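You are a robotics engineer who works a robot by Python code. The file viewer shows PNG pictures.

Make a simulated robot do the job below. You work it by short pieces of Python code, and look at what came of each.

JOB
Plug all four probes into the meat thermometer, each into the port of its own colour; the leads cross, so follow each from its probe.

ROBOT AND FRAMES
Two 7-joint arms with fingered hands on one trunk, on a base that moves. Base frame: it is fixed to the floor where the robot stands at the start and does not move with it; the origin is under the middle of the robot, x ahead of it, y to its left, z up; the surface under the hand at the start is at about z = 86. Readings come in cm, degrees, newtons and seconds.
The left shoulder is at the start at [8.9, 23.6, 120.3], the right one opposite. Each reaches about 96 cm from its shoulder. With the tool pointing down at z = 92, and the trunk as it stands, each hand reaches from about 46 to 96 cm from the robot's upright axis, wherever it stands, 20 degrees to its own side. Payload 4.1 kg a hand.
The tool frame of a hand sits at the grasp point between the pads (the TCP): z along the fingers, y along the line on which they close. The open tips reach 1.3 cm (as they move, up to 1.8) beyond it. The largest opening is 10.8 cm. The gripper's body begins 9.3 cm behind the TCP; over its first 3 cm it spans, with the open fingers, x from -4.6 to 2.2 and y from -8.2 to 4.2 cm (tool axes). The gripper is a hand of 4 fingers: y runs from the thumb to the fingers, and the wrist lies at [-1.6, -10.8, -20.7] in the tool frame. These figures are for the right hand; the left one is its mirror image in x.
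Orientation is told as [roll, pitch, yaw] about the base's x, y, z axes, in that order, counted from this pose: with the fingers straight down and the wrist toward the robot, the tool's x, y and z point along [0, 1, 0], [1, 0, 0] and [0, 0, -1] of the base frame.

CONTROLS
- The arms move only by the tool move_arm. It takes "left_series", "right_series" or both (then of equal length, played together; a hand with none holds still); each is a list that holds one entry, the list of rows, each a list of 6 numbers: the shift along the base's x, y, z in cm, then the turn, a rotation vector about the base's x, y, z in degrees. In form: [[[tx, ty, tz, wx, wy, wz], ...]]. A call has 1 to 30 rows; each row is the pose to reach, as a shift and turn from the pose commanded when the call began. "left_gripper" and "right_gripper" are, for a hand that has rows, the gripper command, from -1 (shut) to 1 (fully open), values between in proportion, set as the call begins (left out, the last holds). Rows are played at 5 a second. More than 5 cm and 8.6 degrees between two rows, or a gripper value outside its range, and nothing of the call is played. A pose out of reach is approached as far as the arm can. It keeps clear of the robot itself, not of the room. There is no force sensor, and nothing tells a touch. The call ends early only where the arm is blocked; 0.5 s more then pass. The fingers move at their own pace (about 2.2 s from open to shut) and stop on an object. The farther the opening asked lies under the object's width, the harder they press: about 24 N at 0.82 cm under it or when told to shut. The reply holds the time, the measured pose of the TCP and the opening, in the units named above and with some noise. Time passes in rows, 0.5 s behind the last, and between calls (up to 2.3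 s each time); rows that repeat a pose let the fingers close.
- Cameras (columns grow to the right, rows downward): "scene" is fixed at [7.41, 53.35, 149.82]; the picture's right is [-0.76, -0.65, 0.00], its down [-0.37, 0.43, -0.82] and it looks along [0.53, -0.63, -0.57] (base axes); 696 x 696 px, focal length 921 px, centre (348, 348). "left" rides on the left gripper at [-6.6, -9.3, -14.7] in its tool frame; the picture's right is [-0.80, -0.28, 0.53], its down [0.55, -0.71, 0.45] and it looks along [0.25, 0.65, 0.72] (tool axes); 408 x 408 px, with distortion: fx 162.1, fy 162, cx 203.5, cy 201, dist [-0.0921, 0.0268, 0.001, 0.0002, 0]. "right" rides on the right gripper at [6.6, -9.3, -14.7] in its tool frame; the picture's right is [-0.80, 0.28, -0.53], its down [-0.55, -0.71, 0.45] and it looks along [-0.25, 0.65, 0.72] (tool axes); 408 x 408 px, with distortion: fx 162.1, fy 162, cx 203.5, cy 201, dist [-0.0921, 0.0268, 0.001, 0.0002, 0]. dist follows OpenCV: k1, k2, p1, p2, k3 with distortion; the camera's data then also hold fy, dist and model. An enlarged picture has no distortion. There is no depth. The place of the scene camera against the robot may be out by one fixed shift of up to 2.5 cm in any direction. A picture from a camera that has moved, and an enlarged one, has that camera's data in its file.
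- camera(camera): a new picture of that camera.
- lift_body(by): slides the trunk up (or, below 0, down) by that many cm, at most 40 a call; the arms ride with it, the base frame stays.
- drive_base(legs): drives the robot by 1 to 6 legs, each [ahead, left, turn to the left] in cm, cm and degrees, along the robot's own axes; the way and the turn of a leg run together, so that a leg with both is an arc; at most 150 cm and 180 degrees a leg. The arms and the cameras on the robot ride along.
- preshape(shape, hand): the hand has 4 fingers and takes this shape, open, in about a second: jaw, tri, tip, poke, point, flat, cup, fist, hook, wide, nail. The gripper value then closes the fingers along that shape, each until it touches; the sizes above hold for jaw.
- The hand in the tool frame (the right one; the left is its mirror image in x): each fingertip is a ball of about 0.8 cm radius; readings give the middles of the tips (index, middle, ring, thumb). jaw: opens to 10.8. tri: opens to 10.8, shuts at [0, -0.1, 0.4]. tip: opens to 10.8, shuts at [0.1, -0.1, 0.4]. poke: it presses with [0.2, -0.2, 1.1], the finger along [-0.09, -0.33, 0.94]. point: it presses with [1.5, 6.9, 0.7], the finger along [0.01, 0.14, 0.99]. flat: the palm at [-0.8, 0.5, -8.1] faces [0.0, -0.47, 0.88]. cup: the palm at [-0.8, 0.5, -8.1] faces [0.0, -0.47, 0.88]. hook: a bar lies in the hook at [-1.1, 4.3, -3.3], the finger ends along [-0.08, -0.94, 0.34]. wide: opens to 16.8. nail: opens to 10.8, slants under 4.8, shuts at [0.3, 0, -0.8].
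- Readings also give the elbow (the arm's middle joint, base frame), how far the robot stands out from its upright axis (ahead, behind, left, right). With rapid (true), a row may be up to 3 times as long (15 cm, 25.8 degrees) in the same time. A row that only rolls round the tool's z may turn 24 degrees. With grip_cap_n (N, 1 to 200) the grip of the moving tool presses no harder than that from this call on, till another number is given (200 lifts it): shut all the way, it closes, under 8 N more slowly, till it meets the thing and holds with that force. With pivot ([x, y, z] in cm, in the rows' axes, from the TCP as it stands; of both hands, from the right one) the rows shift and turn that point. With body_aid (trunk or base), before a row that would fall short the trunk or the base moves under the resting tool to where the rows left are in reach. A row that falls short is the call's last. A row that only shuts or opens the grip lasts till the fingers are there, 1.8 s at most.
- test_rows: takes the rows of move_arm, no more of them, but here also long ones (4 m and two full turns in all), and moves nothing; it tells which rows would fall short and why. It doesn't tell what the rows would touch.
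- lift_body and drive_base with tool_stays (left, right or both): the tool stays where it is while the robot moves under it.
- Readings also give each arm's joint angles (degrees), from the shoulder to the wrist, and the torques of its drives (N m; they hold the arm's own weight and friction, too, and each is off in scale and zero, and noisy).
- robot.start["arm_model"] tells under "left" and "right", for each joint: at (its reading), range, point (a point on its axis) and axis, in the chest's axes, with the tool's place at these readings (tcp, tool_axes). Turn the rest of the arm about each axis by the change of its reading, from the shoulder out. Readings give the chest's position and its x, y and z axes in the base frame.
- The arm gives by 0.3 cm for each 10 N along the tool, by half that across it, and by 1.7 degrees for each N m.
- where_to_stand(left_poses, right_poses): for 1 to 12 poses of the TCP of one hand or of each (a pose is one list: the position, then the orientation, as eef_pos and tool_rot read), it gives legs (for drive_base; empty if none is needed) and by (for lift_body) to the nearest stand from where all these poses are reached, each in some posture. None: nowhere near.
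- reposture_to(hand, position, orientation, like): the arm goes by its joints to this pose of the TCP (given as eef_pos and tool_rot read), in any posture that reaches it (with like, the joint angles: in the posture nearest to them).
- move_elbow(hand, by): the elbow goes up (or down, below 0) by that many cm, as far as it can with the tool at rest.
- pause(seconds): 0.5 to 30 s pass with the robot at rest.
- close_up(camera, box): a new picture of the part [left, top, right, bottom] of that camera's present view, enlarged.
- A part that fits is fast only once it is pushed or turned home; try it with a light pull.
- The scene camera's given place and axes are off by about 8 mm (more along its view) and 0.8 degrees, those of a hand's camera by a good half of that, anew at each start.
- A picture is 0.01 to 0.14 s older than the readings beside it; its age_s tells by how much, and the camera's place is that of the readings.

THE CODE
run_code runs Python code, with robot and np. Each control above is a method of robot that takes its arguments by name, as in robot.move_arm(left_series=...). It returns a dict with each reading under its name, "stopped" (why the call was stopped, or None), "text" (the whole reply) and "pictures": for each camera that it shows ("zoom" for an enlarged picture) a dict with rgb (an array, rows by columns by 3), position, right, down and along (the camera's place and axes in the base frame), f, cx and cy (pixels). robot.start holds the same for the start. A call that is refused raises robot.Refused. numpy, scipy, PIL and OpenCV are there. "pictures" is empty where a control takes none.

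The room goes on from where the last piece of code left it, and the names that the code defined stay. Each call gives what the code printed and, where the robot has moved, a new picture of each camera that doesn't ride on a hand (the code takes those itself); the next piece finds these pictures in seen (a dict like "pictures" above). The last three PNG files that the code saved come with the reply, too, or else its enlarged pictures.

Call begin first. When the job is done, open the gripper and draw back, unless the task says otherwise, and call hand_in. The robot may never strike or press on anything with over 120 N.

Request:
begin()

```text
The code runs in /workdir/runs/start0.
time_s: 0.0
left_eef_pos: [46.38, 31.75, 122.11]
left_tool_rot: [0.0, 0.2, 0.0]
left_gripper_width: 10.75
left_shape: jaw
left_fingertips: [[-0.87, 6.07, 0.4], [0.97, 6.21, 0.42], [2.9, 6.2, -0.01], [0.63, -6.1, 0.11]]
left_joint angles: [58.7, 88.1, -12.7, 119.1, -90.4, 98.3, -134.1]
left_joint torques: [14.43, 10.18, 6.36, -3.26, 0.02, -0.62, 0.02]
left_elbow: [21.4, 59.22, 126.99]
right_eef_pos: [62.05, -19.74, 114.77]
right_tool_rot: [-0.1, 0.2, 0.0]
right_gripper_width: 10.76
right_shape: jaw
right_fingertips: [[0.9, 6.2, 0.46], [-1.05, 6.21, 0.43], [-2.8, 6.26, -0.05], [-0.6, -6.09, 0.17]]
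right_joint angles: [74.7, 61.7, -38.9, 103.8, -112.6, 95.3, -129.3]
right_joint torques: [19.56, 7.55, 9.58, -0.23, 0.01, -0.45, 0.1]
right_elbow: [37.48, -49.26, 123.55]
trunk travel left (down, up): [-70.0, 24.0]
robot x, y, heading: [-0.09, -0.11, 0.1]
stands out: [70.2, 28.9, 66.9, 57.4]
chest position: [0.39, 0.08, 119.35]
chest axes: [[1.0, 0.0, -0.0037], [0.0, 1.0, -0.0005], [0.0037, 0.0005, 1.0]]
at 0 s; pictures: scene
```

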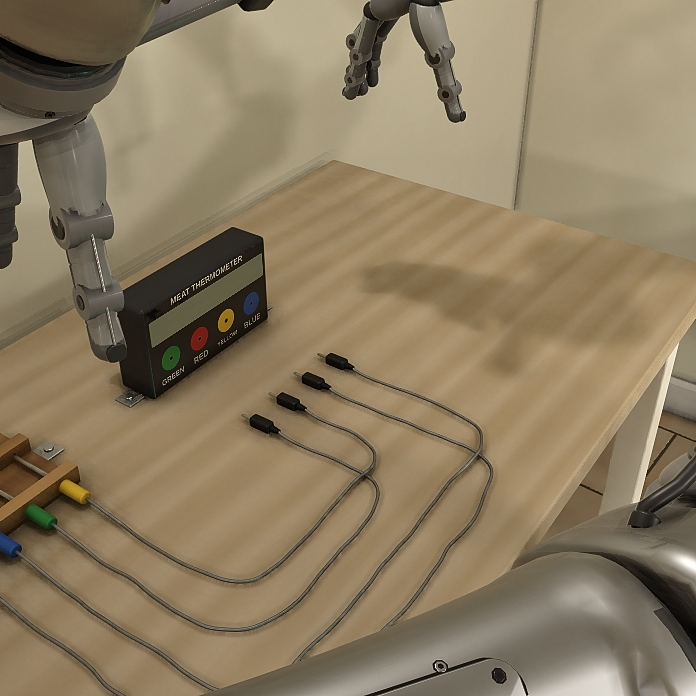

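```python
from PIL import Image
import cv2
print(robot.start.keys())
print(robot.start['arm_model'])
def save(p,name,scale=1):
    im=Image.fromarray(p['rgb'])
    if scale!=1: im=im.resize((int(im.width*scale),int(im.height*scale)),Image.LANCZOS)
    im.save(name)
S0=robot.start['pictures']['scene']
print({k:v for k,v in S0.items() if k!='rgb'})
l=robot.camera(camera='left'); r=robot.camera(camera='right')
print(l['text'])
L0=l['pictures']['left'];R0=r['pictures']['right']
print({k:v for k,v in L0.items() if k!='rgb'})
save(L0,'l.png',2);save(R0,'r.png',2)
z=robot.close_up(camera='scene',box=[100,200,400,500])
Z0=z['pictures']['zoom']
print({k:v for k,v in Z0.items() if k!='rgb'}, Z0['rgb'].shape)
save(Z0,'z.png')
```

```text
dict_keys(['stopped', 'text', 'time_s', 'left_eef_pos', 'left_tool_rot', 'left_gripper_width', 'left_shape', 'left_fingertips', 'left_joint angles', 'left_joint torques', 'left_elbow', 'right_eef_pos', 'right_tool_rot', 'right_gripper_width', 'right_shape', 'right_fingertips', 'right_joint angles', 'right_joint torques', 'right_elbow', 'trunk travel left (down, up)', 'robot x, y, heading', 'stands out', 'chest position', 'chest axes', 'pictures', 'arm_model'])
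{'left': {'at': [58.73, 88.06, -12.66, 119.11, -90.38, 98.34, -134.06], 'range': [[-66.0, 170.0], [-23.0, 147.0], [-147.0, 147.0], [2.0, 144.0], [-164.0, 164.0], [-115.0, 115.0], [-172.0, 172.0]], 'point': [[6.56, 16.5, 0.06], [8.42, 23.55, 1.07], [11.63, 34.49, 2.43], [21.27, 59.14, 7.73], [27.94, 53.81, 14.71], [34.52, 33.31, 23.82], [37.85, 33.32, 19.45]], 'axis': [[0.0011, -0.9552, -0.296], [0.5161, -0.253, 0.8183], [-0.2796, -0.9528, -0.1182], [0.6768, -0.1083, -0.7282], [-0.4589, 0.7114, -0.5323], [0.5712, 0.6951, 0.4365], [-0.6068, -0.0006, 0.7949]], 'slides': [False, False, False, False, False, False, False], 'tcp': [45.47, 31.71, 3.19], 'tool_axes': [[0.0, 1.0, 0.0007], [1.0, 0.0, 0.0062], [0.0062, 0.0007, -1.0]]}, 'right': {'at': [74.7, 61.67, -38.88, 103.82, -112.59, 95.25, -129.29], 'range': [[-66.0, 170.0], [-23.0, 147.0], [-147.0, 147.0], [2.0, 144.0], [-164.0, 164.0], [-115.0, 115.0], [-172.0, 172.0]], 'point': [[6.56, -16.63, 0.05], [8.65, -23.52, 1.58], [16.56, -31.85, 1.92], [36.98, -49.34, 4.2], [44.27, -42.95, 9.47], [50.25, -21.53, 16.65], [53.59, -21.52, 12.27]], 'axis': [[-0.0011, -0.9555, 0.295], [-0.2605, -0.2845, -0.9226], [0.6881, -0.725, 0.0293], [-0.3636, -0.3096, 0.8786], [0.4453, 0.7706, 0.4559], [-0.6157, 0.6332, -0.469], [0.6066, 0.001, -0.795]], 'slides': [False, False, False, False, False, False, False], 'tcp': [61.19, -19.88, -3.98], 'tool_axes': [[-0.0006, 1.0, 0.0008], [1.0, 0.0006, 0.006], [0.006, 0.0008, -1.0]]}}
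{'position': array([  7.41,  53.35, 149.82]), 'right': array([-0.7631, -0.6463,  0.    ]), 'down': array([-0.3679,  0.4344, -0.8222]), 'along': array([ 0.5314, -0.6274, -0.5692]), 'f': 920.9, 'cx': 348.0, 'cy': 348.0, 'age_s': 0.071}
taken
{'position': array([ 37.3 ,  25.19, 136.85]), 'right': array([-0.2834, -0.7976, -0.5325]), 'down': array([-0.7065,  0.549 , -0.4465]), 'along': array([ 0.6485,  0.2497, -0.7191]), 'f': 162.1, 'cx': 203.5, 'cy': 201.0, 'fy': 162.0, 'dist': array([-0.0921,  0.0268,  0.001 ,  0.0002,  0.    ]), 'model': 'radial', 'age_s': 0.084}
{'position': array([  7.41,  53.35, 149.82]), 'right': array([-0.7631, -0.6463,  0.    ]), 'down': array([-0.3679,  0.4344, -0.8222]), 'along': array([ 0.5314, -0.6274, -0.5692]), 'f': 2136.6, 'cx': 575.4, 'cy': 343.4, 'age_s': 0.071} (696, 696, 3)
at 0 s; pictures: l.png, r.png, z.png
```

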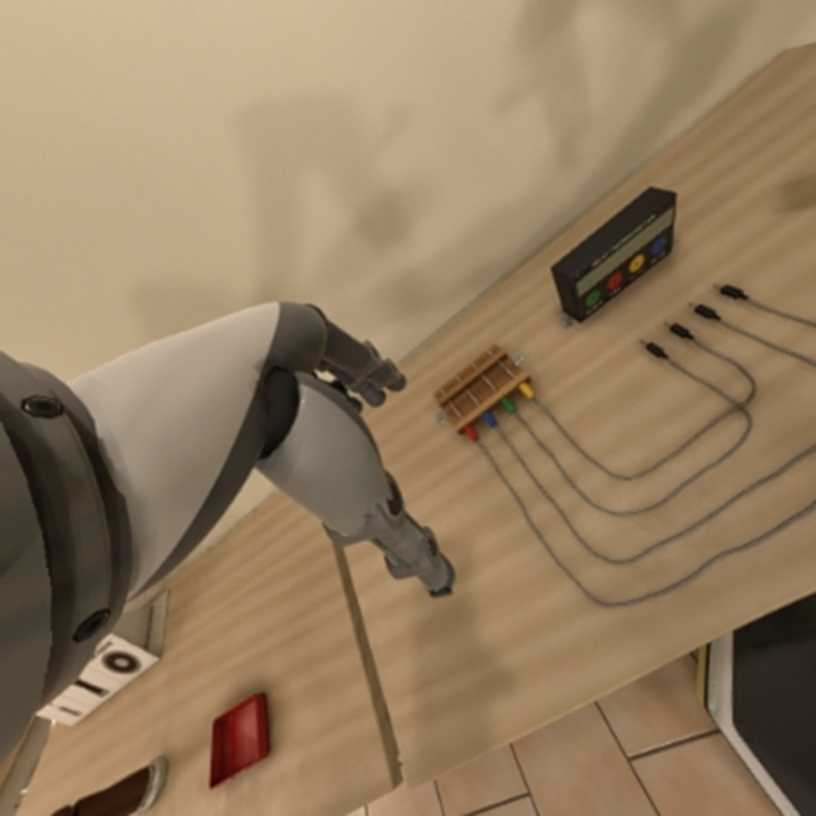

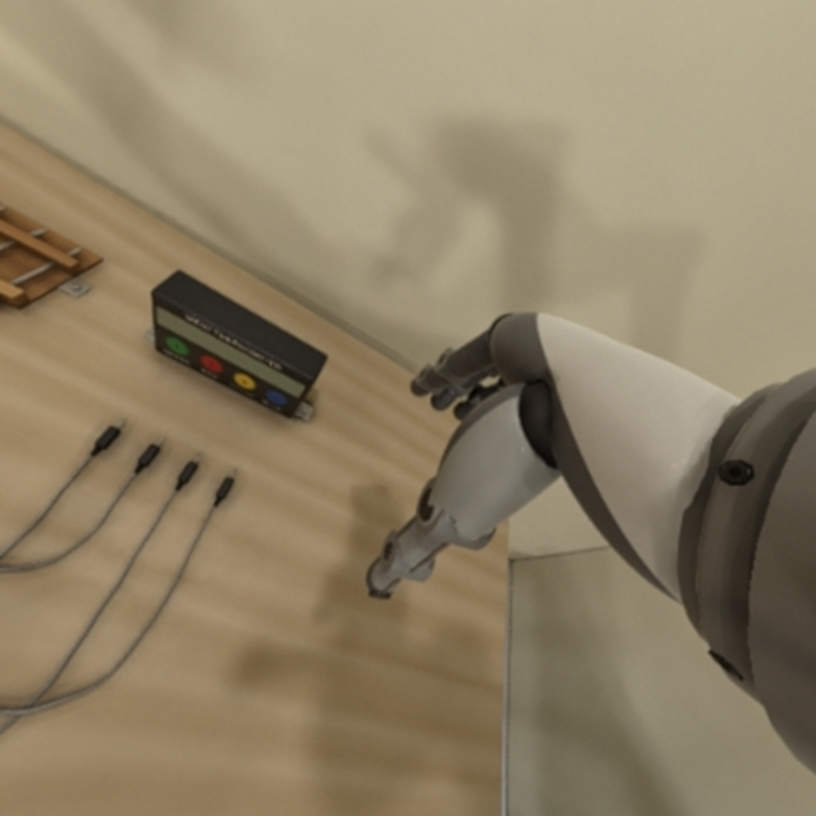

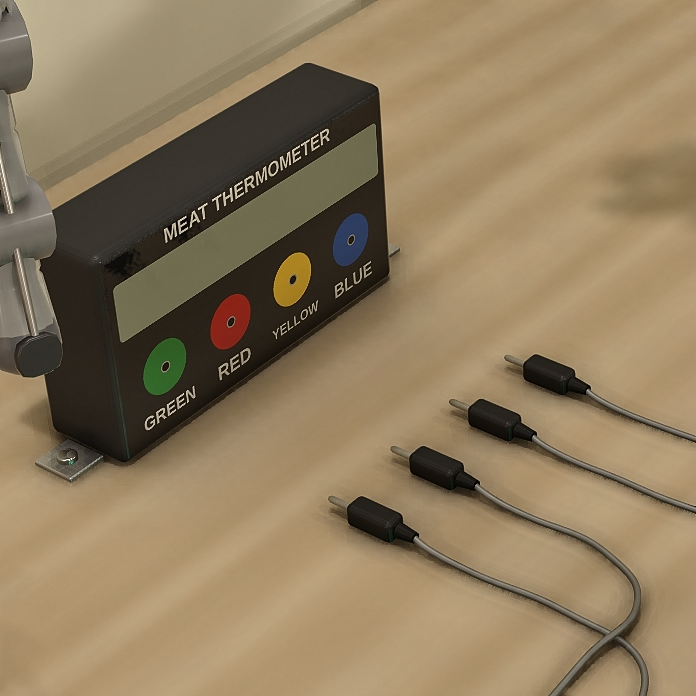

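```python
def zoom(cam,box,name=None):
    p=robot.close_up(camera=cam,box=box)['pictures']['zoom']
    if name: save(p,name)
    return p
Za=zoom('scene',[310,410,430,530],'za.png')
Zb=zoom('scene',[420,400,540,520],'zb.png')
Zc=zoom('left',[208,130,408,330],'zc.png')
```

```text
at 0 s; pictures: za.png, zb.png, zc.png
```

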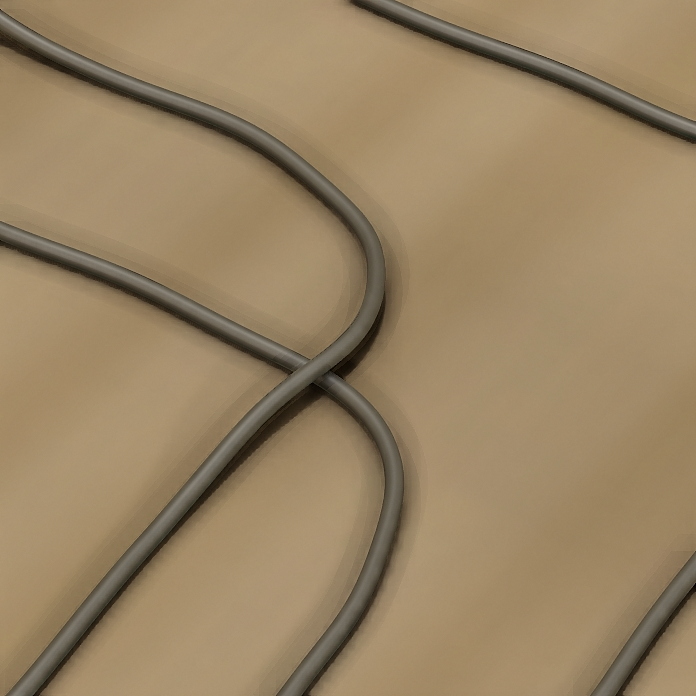

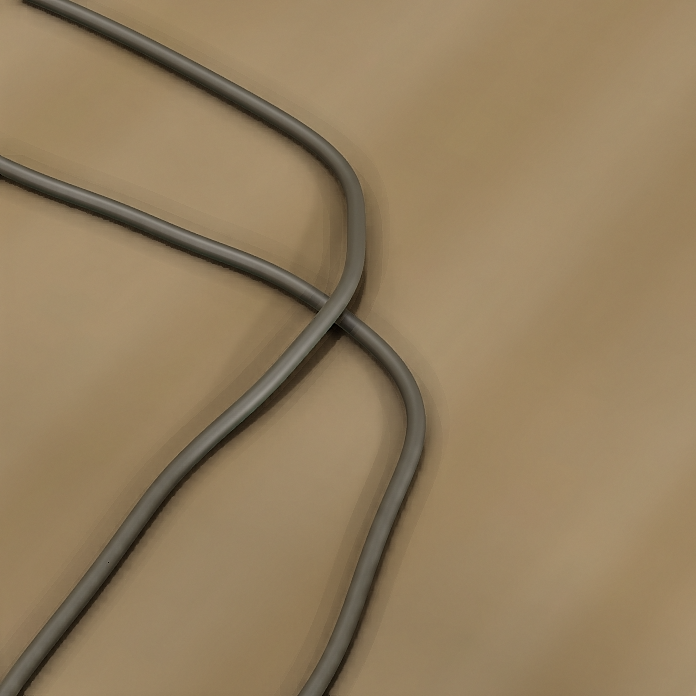

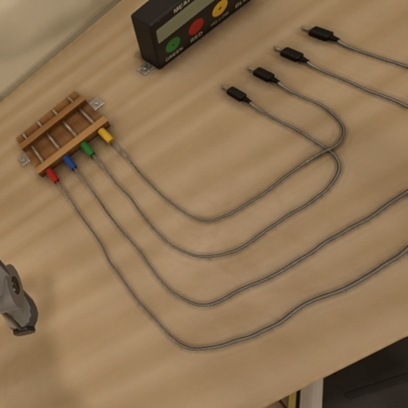

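```python
from scipy.spatial.transform import Rotation as Rot
np.set_printoptions(precision=3,suppress=True,linewidth=150)
def ray(p,u,v):
    if 'dist' in p and p.get('dist') is not None:
        K=np.array([[p['f'],0,p['cx']],[0,p.get('fy',p['f']),p['cy']],[0,0,1]])
        x,y=cv2.undistortPointsIter(np.array([[[u,v]]],float),K,np.array(p['dist']),None,None,(3,100,1e-9))[0,0]
    else:
        x,y=(u-p['cx'])/p['f'],(v-p['cy'])/p['f']
    d=p['along']+x*p['right']+y*p['down']
    return np.array(p['position'],float),d/np.linalg.norm(d)
def proj(p,X):
    d=np.array(X,float)-p['position']
    c=np.array([d@p['right'],d@p['down'],d@p['along']])
    x,y=c[0]/c[2],c[1]/c[2]
    if 'dist' in p and p.get('dist') is not None:
        k1,k2,p1,p2,k3=p['dist'];r2=x*x+y*y;k=1+k1*r2+k2*r2*r2+k3*r2**3
        x,y=x*k+2*p1*x*y+p2*(r2+2*x*x),y*k+p1*(r2+2*y*y)+2*p2*x*y
    return np.array([p['cx']+p['f']*x,p['cy']+p.get('fy',p['f'])*y])
def onz(p,u,v,z):
    o,d=ray(p,u,v);return o+d*(z-o[2])/d[2]
def tri(rays):
    A=np.zeros((3,3));b=np.zeros(3)
    for o,d in rays:
        M=np.eye(3)-np.outer(d,d);A+=M;b+=M@o
    X=np.linalg.solve(A,b)
    return X,np.array([np.linalg.norm(np.cross(X-o,d)) for o,d in rays])
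ports_z=[(165.5,367),(231,322),(293,279),(351,240)]
ports_l=[(593,298),(614,281),(637,263),(660,245)]
ports_r=[(177,346),(211,364),(244,382),(277,398)]
for a,b,c in zip(ports_z,ports_l,ports_r):
    print(tri([ray(Z0,*a),ray(L0,b[0]/2,b[1]/2),ray(R0,c[0]/2,c[1]/2)]))
pl_z=[(375,518),(436,468),(494,418),(549,373)]
pl_l=[(655,350),(680,331),(705,312),(732,293)]
pl_r=[(107,438),(149,456),(188,473),(225,488)]
for a,b,c in zip(pl_z,pl_l,pl_r):
    print(tri([ray(Z0,*a),ray(L0,b[0]/2,b[1]/2),ray(R0,c[0]/2,c[1]/2)]), onz(Z0,*a,86.6))
for uv in [(330,498),(350,508),(398,528),(416,539),(128,462),(388,278),(55,432)]: print(uv,onz(Z0,*uv,86.3))
for uv in [(333,160),(696,262),(520,560),(75,490),(240,582),(365,475),(478,455)]: print(uv,onz(S0,*uv,86.))
```

```text
(array([74.2  ,  3.711, 91.503]), array([0.763, 0.537, 0.573]))
(array([74.569, -0.617, 91.608]), array([0.765, 0.623, 0.588]))
(array([74.854, -5.033, 91.772]), array([0.768, 0.608, 0.608]))
(array([75.331, -9.471, 91.781]), array([0.72 , 0.613, 0.508]))
(array([62.115,  2.47 , 88.168]), array([0.632, 0.625, 0.45 ])) [64.324  0.571 86.6  ]
(array([62.559, -1.95 , 88.173]), array([0.613, 0.634, 0.425])) [64.748 -4.006 86.6  ]
(array([62.944, -6.299, 88.332]), array([0.661, 0.741, 0.434])) [65.314 -8.781 86.6  ]
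(array([ 63.296, -10.598,  88.444]), array([0.678, 0.803, 0.327])) [ 65.745 -13.442  86.6  ]
(330, 498) [67.266  0.636 86.3  ]
(350, 508) [66.011  0.554 86.3  ]
(398, 528) [63.264  0.151 86.3  ]
(416, 539) [62.077  0.184 86.3  ]
(128, 462) [76.708  5.005 86.3  ]
(388, 278) [ 78.585 -14.838  86.3  ]
(55, 432) [81.323  5.763 86.3  ]
(333, 160) [105.829 -58.843  86.   ]
(696, 262) [ 43.361 -64.876  86.   ]
(520, 560) [33.004 -1.183 86.   ]
(75, 490) [71.68 19.53 86.  ]
(240, 582) [50.667 17.162 86.   ]
(365, 475) [51.034 -0.824 86.   ]
(478, 455) [ 43.983 -10.799  86.   ]
at 0 s; pictures: none, as the robot has not moved
```

```python
RB=np.array([[0,1,0],[1,0,0],[0,0,-1.]]).T
def rpy2R(r): return Rot.from_euler('xyz',r,degrees=True).as_matrix()@RB
def R2rpy(R): return Rot.from_matrix(R@RB.T).as_euler('xyz',degrees=True)
last=dict(robot.start)
cmd={}
def meas(h,r=None):
    r=r or last
    return np.array(r[h+'_eef_pos'],float),rpy2R(r[h+'_tool_rot'])
cmd['left']=(np.array([46.38,31.75,122.11]),rpy2R([0,0,0]))
cmd['right']=(np.array([62.05,-19.74,114.77]),rpy2R([0,0,0]))
def upd(r):
    global last
    if 'right_eef_pos' in r: last=r
    return r
def mkrows(h,pos,R,step=3.0,astep=7.0,n=None):
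    p0,R0_=cmd[h]
    d=np.array(pos,float)-p0
    w=Rot.from_matrix(R@R0_.T).as_rotvec(degrees=True)
    if n is None: n=max(1,int(np.ceil(np.linalg.norm(d)/step)),int(np.ceil(np.linalg.norm(w)/astep)))
    return [list(map(float,np.r_[d,w]*(i+1)/n)) for i in range(n)]
def goto(h,pos=None,R=None,step=3.0,astep=7.0,grip=None,hold=0,quiet=False,**kw):
    if pos is None: pos=cmd[h][0]
    if R is None: R=cmd[h][1]
    pos=np.array(pos,float)
    rows=mkrows(h,pos,R,step,astep)
    assert len(rows)+hold<=30,len(rows)
    rows+= [rows[-1]]*hold
    a={h+'_series':[rows]}
    if grip is not None: a[h+'_gripper']=grip
    r=upd(robot.move_arm(**a,**kw))
    if r['stopped']:
        print('STOPPED',r['stopped']);print(r['text']);cmd[h]=meas(h)
    else: cmd[h]=(pos,R)
    if not quiet: print(h,'cmd',pos,R2rpy(R),'meas',r[h+'_eef_pos'],r[h+'_tool_rot'],'w',r[h+'_gripper_width'],'t',r['time_s'])
    return r
def test(h,pos,R):
    rows=mkrows(h,pos,R)
    return robot.test_rows(**{h+'_series':[rows]})['text']
def cam(c,name=None,scale=1):
    p=robot.camera(camera=c)['pictures'][c]
    if name: save(p,name,scale)
    return p
for yaw in (90,-90):
    for tilt in (0,25,45):
        R=Rot.from_euler('y',-tilt,degrees=True).as_matrix()@rpy2R([0,0,yaw])
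        print(yaw,tilt,R[:,2],test('right',[72,0,95],R))
goto('right',[58,-22,104])
r=upd(robot.preshape(shape='tip',hand='right'));print(r['right_fingertips'])
r=goto('right',grip=-0.7,hold=8);print(r['right_fingertips'])
cam('right','r.png',2)
s=cam('scene');print(proj(s,cmd['right'][0]))
zoom('scene',[330,0,570,240],'z.png');
```

```text
90 0 [ 0.  0. -1.] right hand would fall short: row 7, 8, 9, 10, 11, 12, 13 (row 7: joint 7 at its end (1 is at the shoulder); short by 2.2 cm and 7.0 degrees; another posture of the arm reaches the last pose; with body_aid the robot looks for a place from which the rows are in reach)
right fingertips at the last pose, as now bent (base frame): [[71.0, 6.0, 94.8], [72.9, 6.1, 94.8], [74.7, 6.1, 95.2], [72.6, -6.2, 95.0]]
90 25 [ 0.423  0.    -0.906] right hand would fall short: row 9, 10, 11, 12, 13, 14 (row 9: joint 7 at its end (1 is at the shoulder); short by 1.8 cm and 5.0 degrees; another posture of the arm reaches the last pose; with body_aid the robot looks for a place from which the rows are in reach)
right fingertips at the last pose, as now bent (base frame): [[71.2, 6.0, 94.4], [72.9, 6.1, 95.2], [74.4, 6.1, 96.4], [72.6, -6.2, 95.3]]
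90 45 [ 0.707  0.    -0.707] every row is in reach
right fingertips at the last pose, as now bent (base frame): [[71.5, 6.0, 94.3], [72.8, 6.1, 95.6], [73.8, 6.1, 97.1], [72.5, -6.2, 95.5]]
-90 0 [ 0.  0. -1.] every row is in reach
right fingertips at the last pose, as now bent (base frame): [[72.8, -6.2, 94.8], [70.9, -6.3, 94.8], [69.1, -6.3, 95.2], [71.2, 6.0, 95.0]]
-90 25 [ 0.423  0.    -0.906] every row is in reach
right fingertips at the last pose, as now bent (base frame): [[72.8, -6.2, 95.2], [71.1, -6.3, 94.4], [69.3, -6.3, 94.0], [71.3, 6.0, 94.7]]
-90 45 [ 0.707  0.    -0.707] every row is in reach
right fingertips at the last pose, as now bent (base frame): [[72.8, -6.2, 95.5], [71.4, -6.3, 94.2], [69.9, -6.3, 93.2], [71.5, 6.0, 94.5]]
right cmd [ 58. -22. 104.] [0. 0. 0.] meas [57.77, -22.09, 104.45] [-0.1, 0.2, 0.0] w 10.76 t 1.9
[[0.01, 6.16, 0.29], [-0.98, -0.41, -4.65], [-2.68, -0.83, -5.67], [-0.6, -6.09, 0.17]]
right cmd [ 58. -22. 104.] [0. 0. 0.] meas [57.77, -22.09, 104.45] [-0.1, 0.2, 0.0] w 1.52 t 6.3
[[0.11, 1.53, 0.38], [-0.91, -0.37, -5.1], [-2.64, -0.68, -5.96], [-0.02, -1.74, 0.32]]
[440.729 222.405]
at 6 s; pictures: scene, r.png, z.png
```

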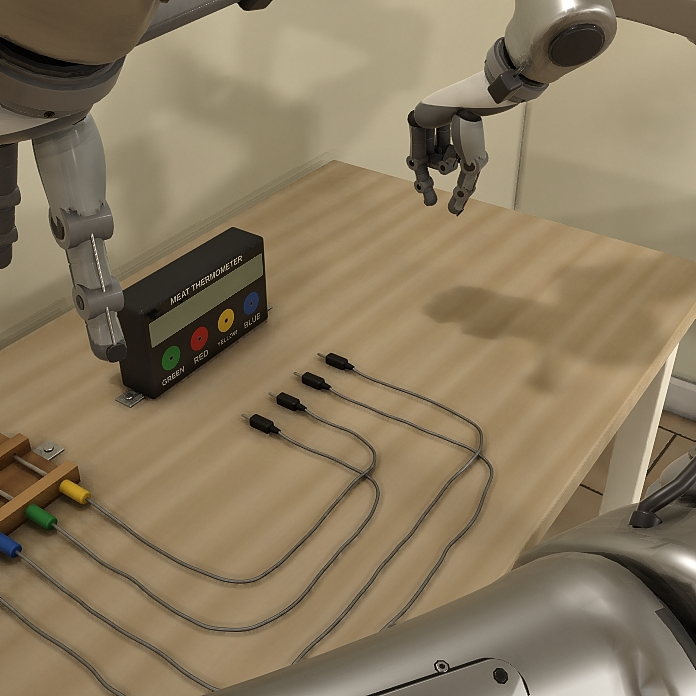

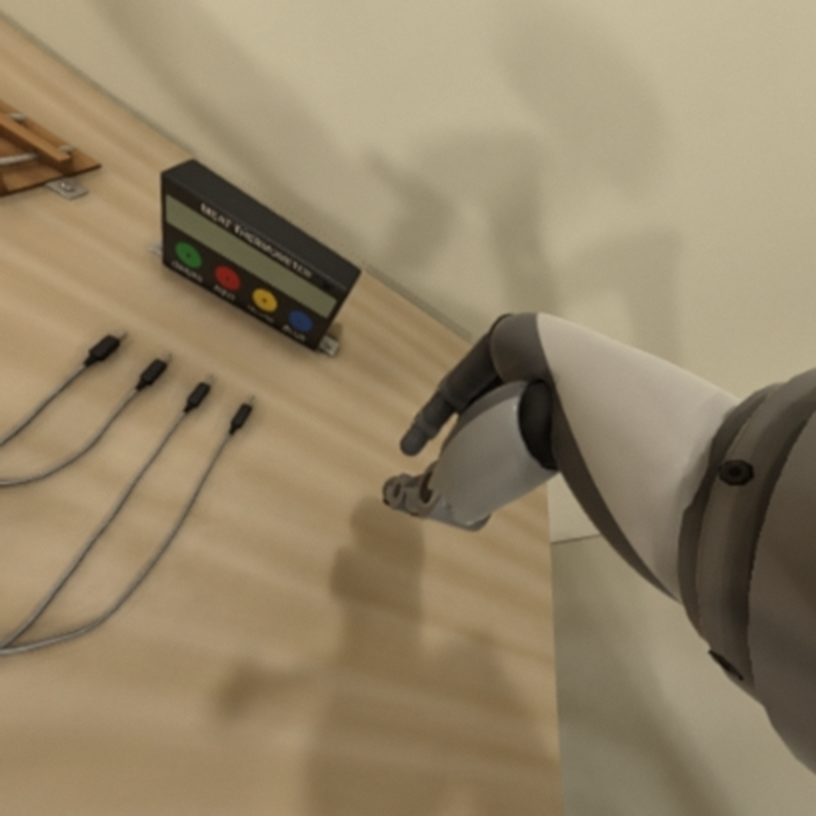

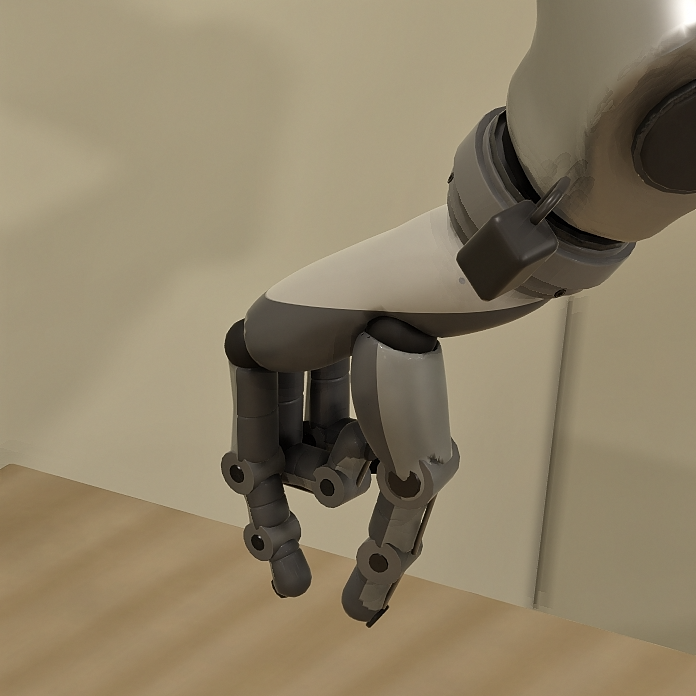

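```python
ims=[]
for sh in ('nail','tri'):
    r=upd(robot.preshape(shape=sh,hand='right'))
    r=goto('right',grip=-0.75,hold=8);print(sh,r['right_fingertips'])
    ims.append(zoom('scene',[380,100,510,230])['rgb'])
Image.fromarray(np.hstack(ims)).save('z.png')
r=upd(robot.preshape(shape='tip',hand='right'));print(r['text'])
```

```text
right cmd [ 58. -22. 104.] [0. 0. 0.] meas [57.77, -22.09, 104.44] [-0.1, 0.2, 0.0] w 1.2 t 11.2
nail [[0.27, 1.47, -0.74], [-0.91, -0.37, -5.1], [-2.74, -0.78, -5.92], [0.12, -1.62, -0.93]]
right cmd [ 58. -22. 104.] [0. 0. 0.] meas [57.77, -22.09, 104.45] [-0.1, 0.2, 0.0] w 1.31 t 15.8
tri [[0.86, 1.42, 0.5], [-0.9, 1.38, 0.4], [-2.74, -0.78, -5.92], [0.0, -1.57, 0.29]]
time_s: 16.8
left_eef_pos: [46.37, 31.77, 122.13]
left_tool_rot: [0.0, 0.2, 0.0]
left_gripper_width: 10.75
left_shape: jaw
left_fingertips: [[-0.87, 6.07, 0.4], [0.97, 6.21, 0.42], [2.9, 6.2, -0.01], [0.63, -6.1, 0.11]]
left_joint angles: [58.7, 88.1, -12.7, 119.0, -90.3, 98.3, -134.2]
left_joint torques: [14.4, 10.42, 6.18, -3.4, 0.04, -0.55, 0.02]
left_elbow: [21.4, 59.22, 126.99]
right_eef_pos: [57.77, -22.09, 104.45]
right_tool_rot: [-0.1, 0.2, 0.0]
right_gripper_width: 10.37
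right_shape: tip
right_fingertips: [[0.17, 6.08, 0.28], [-0.95, -0.42, -4.77], [-2.74, -0.78, -5.92], [-0.68, -5.99, 0.23]]
right_joint angles: [61.7, 67.2, -40.7, 116.7, -117.7, 87.3, -122.7]
right_joint torques: [17.32, 9.0, 9.79, -0.05, -0.01, -0.36, 0.08]
right_elbow: [33.13, -53.45, 119.19]
trunk travel left (down, up): [-70.0, 24.0]
robot x, y, heading: [-0.09, -0.11, 0.1]
stands out: [64.9, 28.9, 66.9, 61.1]
chest position: [0.36, 0.07, 119.35]
chest axes: [[1.0, 0.0, -0.0034], [0.0, 1.0, -0.0004], [0.0034, 0.0004, 1.0]]
at 17 s; pictures: scene, z.png
```

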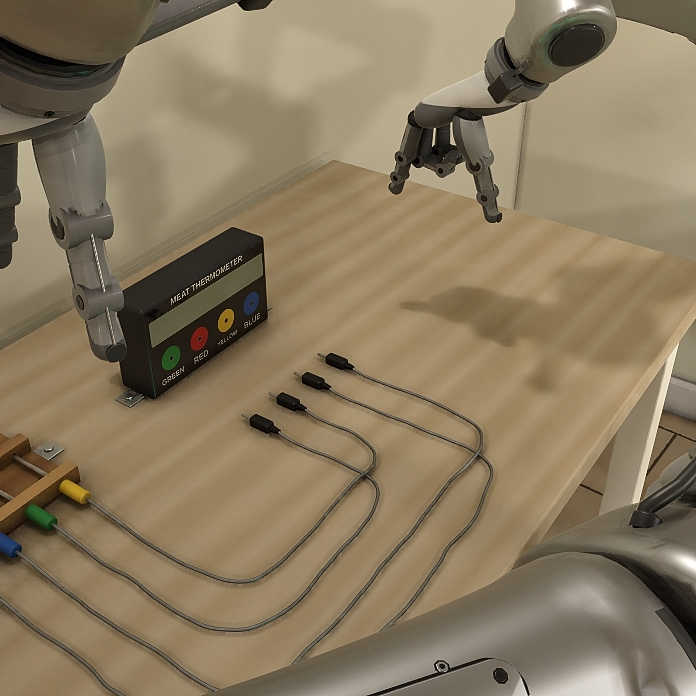

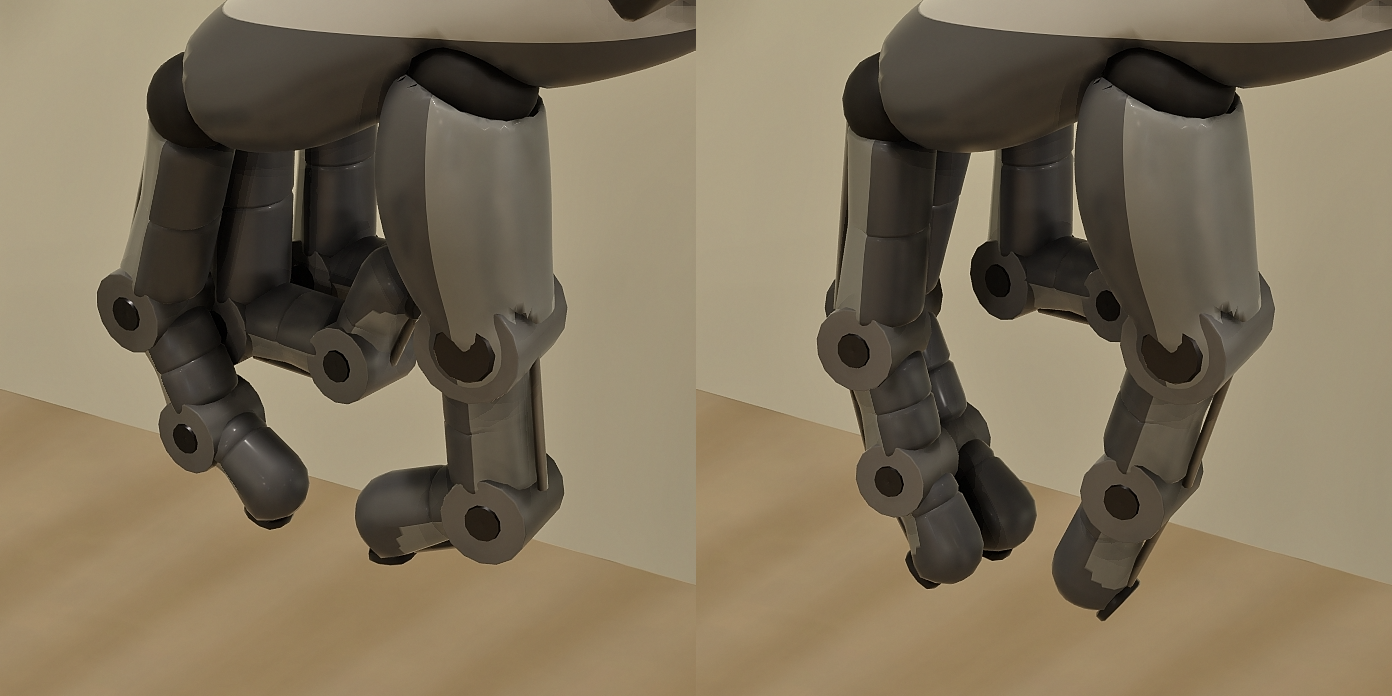

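```python
from scipy import ndimage as ndi
cmd['right']=(meas('right')[0],rpy2R([0,0,0]))
PORT=np.array([[74.2,3.7,91.5],[74.55,-0.65,91.6],[74.9,-5.05,91.7],[75.3,-9.45,91.75]])
PLUG=np.array([[62.1,2.47,88.17],[62.56,-1.95,88.17],[62.94,-6.3,88.3],[63.3,-10.6,88.4]])
def zoom_at(c,X,half_cm,name=None,base=None,minpx=None):
    base=base or cam(c)
    uv=proj(base,X); dist=np.linalg.norm(np.array(X)-base['position'])
    N=base['rgb'].shape[0]
    h=max(half_cm*base['f']/dist,minpx or N/14)
    h=min(h,N/2-1)
    u=np.clip(uv[0],h,N-h);v=np.clip(uv[1],h,N-h)
    return zoom(c,[float(u-h),float(v-h),float(u+h),float(v+h)],name)
def toolR(yaw,tilt,head=0,roll=0):
    return Rot.from_euler('z',head,degrees=True).as_matrix()@Rot.from_euler('x',roll,degrees=True).as_matrix()@Rot.from_euler('y',-tilt,degrees=True).as_matrix()@rpy2R([0,0,yaw])
goto('right',[62,-14,103],grip=-0.4)
b=cam('right','r.png',2)
p=zoom_at('right',PORT.mean(0),9,'z1.png',b);print({k:v for k,v in p.items() if k!='rgb'},p['rgb'].shape)
p=zoom_at('right',PLUG[3],3,'z2.png',b);print({k:v for k,v in p.items() if k!='rgb'},p['rgb'].shape)
```

```text
right cmd [ 62. -14. 103.] [0. 0. 0.] meas [62.06, -13.83, 102.54] [-0.2, 0.2, 0.0] w 3.8 t 18.2
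{'position': array([ 52.68,  -7.34, 117.54]), 'right': array([ 0.285, -0.796,  0.534]), 'down': array([-0.706, -0.551, -0.445]), 'along': array([ 0.648, -0.25 , -0.719]), 'f': 733.5, 'cx': 468.1, 'cy': 360.4, 'age_s': 0.097} (408, 408, 3)
{'position': array([ 52.68,  -7.34, 117.54]), 'right': array([ 0.285, -0.796,  0.534]), 'down': array([-0.706, -0.551, -0.445]), 'along': array([ 0.648, -0.25 , -0.719]), 'f': 1073.5, 'cx': 581.9, 'cy': -72.8, 'age_s': 0.097} (408, 408, 3)
at 18 s; pictures: scene, r.png, z1.png, z2.png
```

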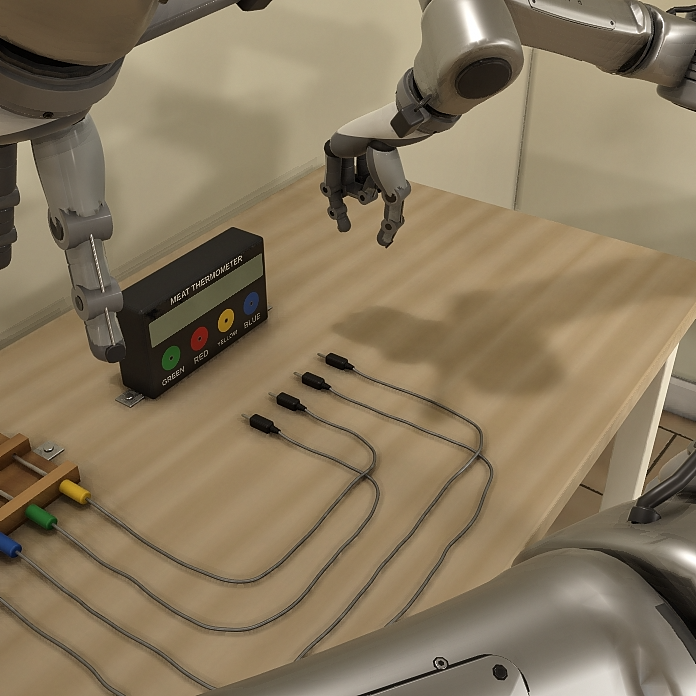

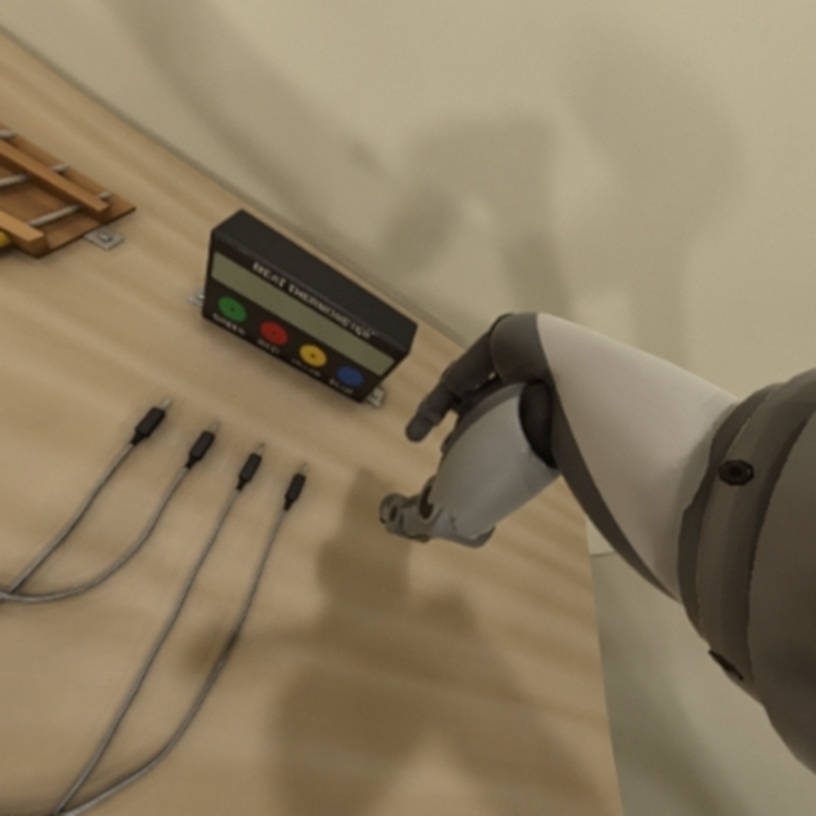

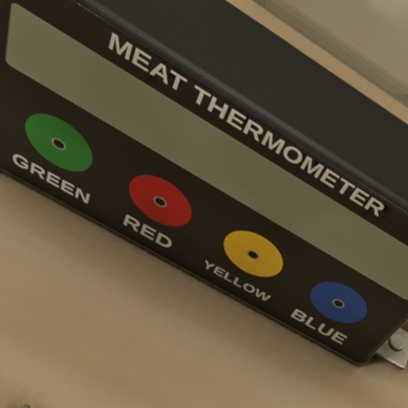

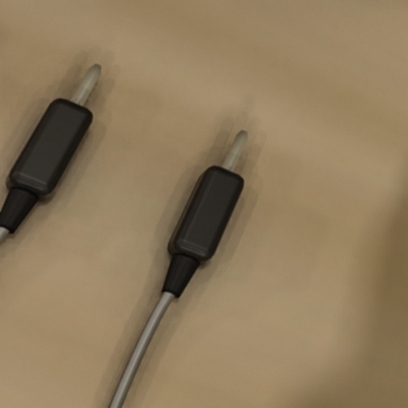

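```python
cmd['right']=(np.array([62.23,-13.91,102.55]),rpy2R([0,0,0]))
HUE=[(45,80),(-8,8),(15,30),(100,122)]
def find_port(p,i):
    hsv=cv2.cvtColor(cv2.GaussianBlur(p['rgb'],(0,0),0.8),cv2.COLOR_RGB2HSV).astype(int)
    h=hsv[...,0].copy()
    if i==1: h[h>90]-=180
    smin=[90,140,170,70][i]
    m=(h>=HUE[i][0])&(h<=HUE[i][1])&(hsv[...,1]>smin)&(hsv[...,2]>40)
    lab,n=ndi.label(m)
    best=None
    for k in range(1,n+1):
        mk=lab==k
        if mk.sum()<200: continue
        f=ndi.binary_fill_holes(mk); hole=f&~mk
        hl,hn=ndi.label(hole)
        if hn==0: continue
        sz=ndi.sum(hole,hl,range(1,hn+1));j=np.argmax(sz)+1
        ratio=sz[j-1]/f.sum()
        if not 0.015<ratio<0.15: continue
        c=np.array(ndi.center_of_mass(hl==j))[::-1];cf=np.array(ndi.center_of_mass(f))[::-1]
        if np.linalg.norm(c-cf)>0.15*np.sqrt(f.sum()): continue
        if best is None or f.sum()>best[1]: best=(c,f.sum())
    return None if best is None else best[0]
OBS=[]   # (cam, hand pose, pic(no rgb), landmark, uv)
VIEWS=[]
def grab(c,plugs=True):
    b=cam(c); v={'cam':c,'base':b,'ports':{},'plugs':{},'read':last}
    N=b['rgb'].shape[0]
    def vis(X):
        d=X-b['position']
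        if d@b['along']<0.5*np.linalg.norm(d): return False
        uv=proj(b,X);return (uv>15).all() and (uv<N-15).all()
    for i in range(4):
        if not vis(PORT[i]): continue
        p=zoom_at(c,PORT[i],3.5,base=b); uv=find_port(p,i)
        if uv is not None: v['ports'][i]=(p,uv)
    if plugs:
        for i in range(4):
            if vis(PLUG[i]): v['plugs'][i]=zoom_at(c,PLUG[i],3.2,base=b)
    VIEWS.append(v)
    print(len(VIEWS)-1,c,b['position'],{i:np.round(uv-proj(p,PORT[i]),1).tolist() for i,(p,uv) in v['ports'].items()},list(v['plugs']))
    return v
grab('scene');grab('right');grab('left')
goto('right',[63,-18,97],toolR(0,10));grab('right')
goto('right',[62,-8,98],toolR(-30,15));grab('right')
goto('right',[62,-6,98],toolR(-60,25));grab('right')
goto('right',[62,-6,98],toolR(-90,30));v=grab('right')
print(last['text'])
save(v['base'],'r.png',2)
```

```text
0 scene [  7.41  53.35 149.82] {0: [-17.7, -46.7], 1: [-13.4, -46.7], 2: [-12.7, -45.0], 3: [-10.1, -44.3]} [0, 1, 2, 3]
1 right [ 52.68  -7.34 117.54] {0: [-4.8, 29.2], 1: [-4.9, 28.6], 2: [-7.6, 26.5], 3: [-10.8, 23.8]} [0, 1, 2, 3]
2 left [ 37.25  25.23 136.9 ] {0: [-6.0, 10.7], 1: [-7.4, 11.0], 3: [-12.2, 13.8]} [0, 1, 2, 3]
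right cmd [ 63. -18.  97.] [  0. -10.   0.] meas [62.86, -17.96, 97.04] [0.1, -10.1, 0.2] w 3.21 t 19.2
3 right [ 51.08 -11.33 110.12] {0: [-4.2, 44.5], 1: [-5.5, 43.3], 2: [-9.2, 41.3], 3: [-14.0, 38.1]} [0, 1, 2, 3]
right cmd [62. -8. 98.] [  7.631 -12.953 -30.867] meas [61.8, -7.93, 98.13] [7.6, -12.8, -30.9] w 3.21 t 20.8
4 right [ 53.44   2.43 111.11] {0: [-0.3, 43.8], 1: [-4.3, 41.2], 2: [-11.1, 38.1], 3: [-15.9, 34.8]} [0, 1, 2, 3]
right cmd [62. -6. 98.] [ 21.991 -12.199 -62.379] meas [61.96, -6.1, 98.13] [22.1, -12.5, -62.3] w 3.21 t 22.4
5 right [ 56.6    5.22 111.94] {0: [27.5, 40.3], 1: [18.3, 39.1], 2: [8.3, 38.9], 3: [1.6, 38.1]} [0, 1, 2, 3]
right cmd [62. -6. 98.] [ 30.   0. -90.] meas [61.93, -5.94, 98.12] [29.8, -0.1, -89.9] w 3.21 t 23.9
6 right [ 60.2    3.23 114.25] {0: [65.8, 3.6], 1: [50.5, 12.7], 2: [38.7, 21.1], 3: [30.3, 26.6]} [0, 1, 2, 3]
time_s: 23.9
left_eef_pos: [46.46, 31.89, 122.08]
left_tool_rot: [-0.1, 0.2, 0.0]
left_gripper_width: 10.75
left_shape: jaw
left_fingertips: [[-0.87, 6.07, 0.4], [0.97, 6.21, 0.42], [2.9, 6.2, -0.01], [0.63, -6.1, 0.11]]
left_joint angles: [61.5, 88.0, -14.1, 118.0, -89.7, 99.4, -134.3]
left_joint torques: [15.13, 9.39, 6.38, -3.29, 0.15, -0.53, -0.01]
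left_elbow: [22.1, 58.93, 126.4]
right_eef_pos: [61.93, -5.94, 98.12]
right_tool_rot: [29.8, -0.1, -89.9]
right_gripper_width: 3.21
right_shape: tip
right_fingertips: [[-0.02, 2.33, 0.45], [-0.97, -0.4, -5.14], [-2.72, -0.76, -6.06], [-0.23, -2.45, 0.37]]
right_joint angles: [93.7, 29.4, -84.1, 92.9, -115.5, 113.4, -2.6]
right_joint torques: [22.91, 7.25, 9.67, -0.23, 0.1, 0.88, 0.06]
right_elbow: [47.21, -27.34, 125.02]
right joints allow a turn about the tool's z of: [240.0, -230.0]
trunk travel left (down, up): [-69.4, 24.6]
robot x, y, heading: [-0.09, -0.11, 0.1]
stands out: [63.2, 28.9, 66.8, 33.5]
chest position: [0.52, 0.35, 118.22]
chest axes: [[1.0, 0.0, -0.0042], [0.0, 1.0, -0.0018], [0.0042, 0.0018, 1.0]]
at 24 s; pictures: scene, r.png
```

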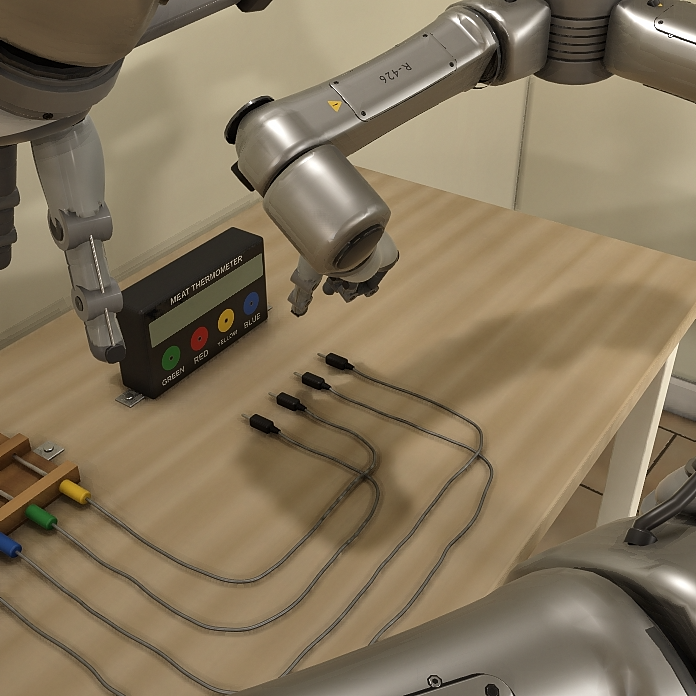

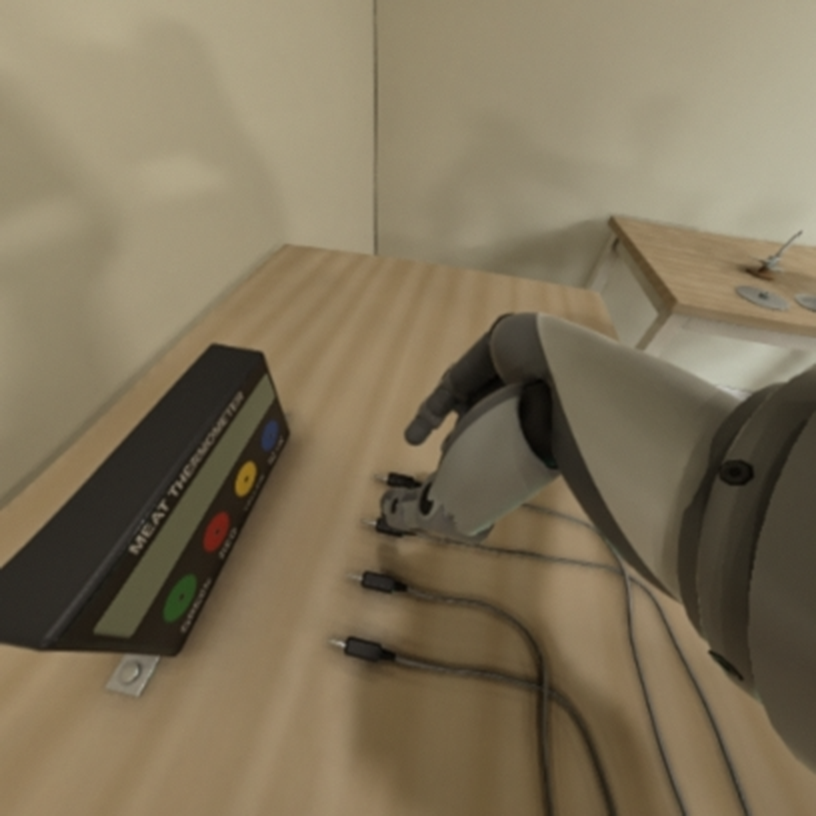

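```python
goto('right',[62,-22,100],toolR(-70,25));grab('right')
goto('right',[58,-30,104],toolR(0,20));grab('right')
goto('left',[58,14,104],toolR(0,10));grab('left')
goto('left',[62,8,98],toolR(-30,15));grab('left')
goto('left',[64,6,98],toolR(-70,15));v=grab('left')
print(last['left_joint angles'])
save(v['base'],'l.png',2)
```

```text
right cmd [ 62. -22. 100.] [ 23.662  -8.311 -71.744] meas [61.73, -22.11, 100.14] [23.5, -8.2, -71.6] w 3.21 t 25.6
7 right [ 58.36 -11.26 114.86] {3: [68.7, 7.5]} [2, 3]
right cmd [ 58. -30. 104.] [  0. -20.   0.] meas [57.81, -30.01, 104.33] [-0.2, -20.1, 0.3] w 3.21 t 28.4
8 right [ 44.06 -23.5  115.12] {0: [-4.1, 34.8], 1: [-1.2, 34.7], 2: [-1.5, 33.7], 3: [-3.1, 32.7]} [2, 3]
left cmd [ 58.  14. 104.] [  0. -10.   0.] meas [57.96, 14.16, 103.92] [0.1, -9.9, -0.1] w 10.79 t 31.5
9 left [ 46.27   7.56 116.91] {0: [9.6, 18.7], 1: [9.0, 19.3], 2: [6.0, 21.3], 3: [2.9, 23.2]} [0, 1, 2, 3]
left cmd [62.  8. 98.] [  7.631 -12.953 -30.867] meas [61.8, 8.07, 98.13] [7.6, -13.0, -30.9] w 10.79 t 33.1
10 left [ 47.19   7.01 109.55] {0: [28.7, 15.3], 1: [27.7, 15.0], 2: [25.8, 17.3], 3: [23.1, 18.6]} [0, 1, 2, 3]
left cmd [64.  6. 98.] [ 14.133  -5.079 -70.63 ] meas [63.86, 5.92, 98.1] [13.7, -5.0, -70.7] w 10.79 t 36.2
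11 left [ 51.1   12.49 110.09] {1: [42.6, 1.4], 2: [39.5, 4.7]} [0, 1, 2, 3]
[126.8, 38.5, -139.0, 99.2, -136.2, -8.5, -113.1]
at 36 s; pictures: scene, l.png
```

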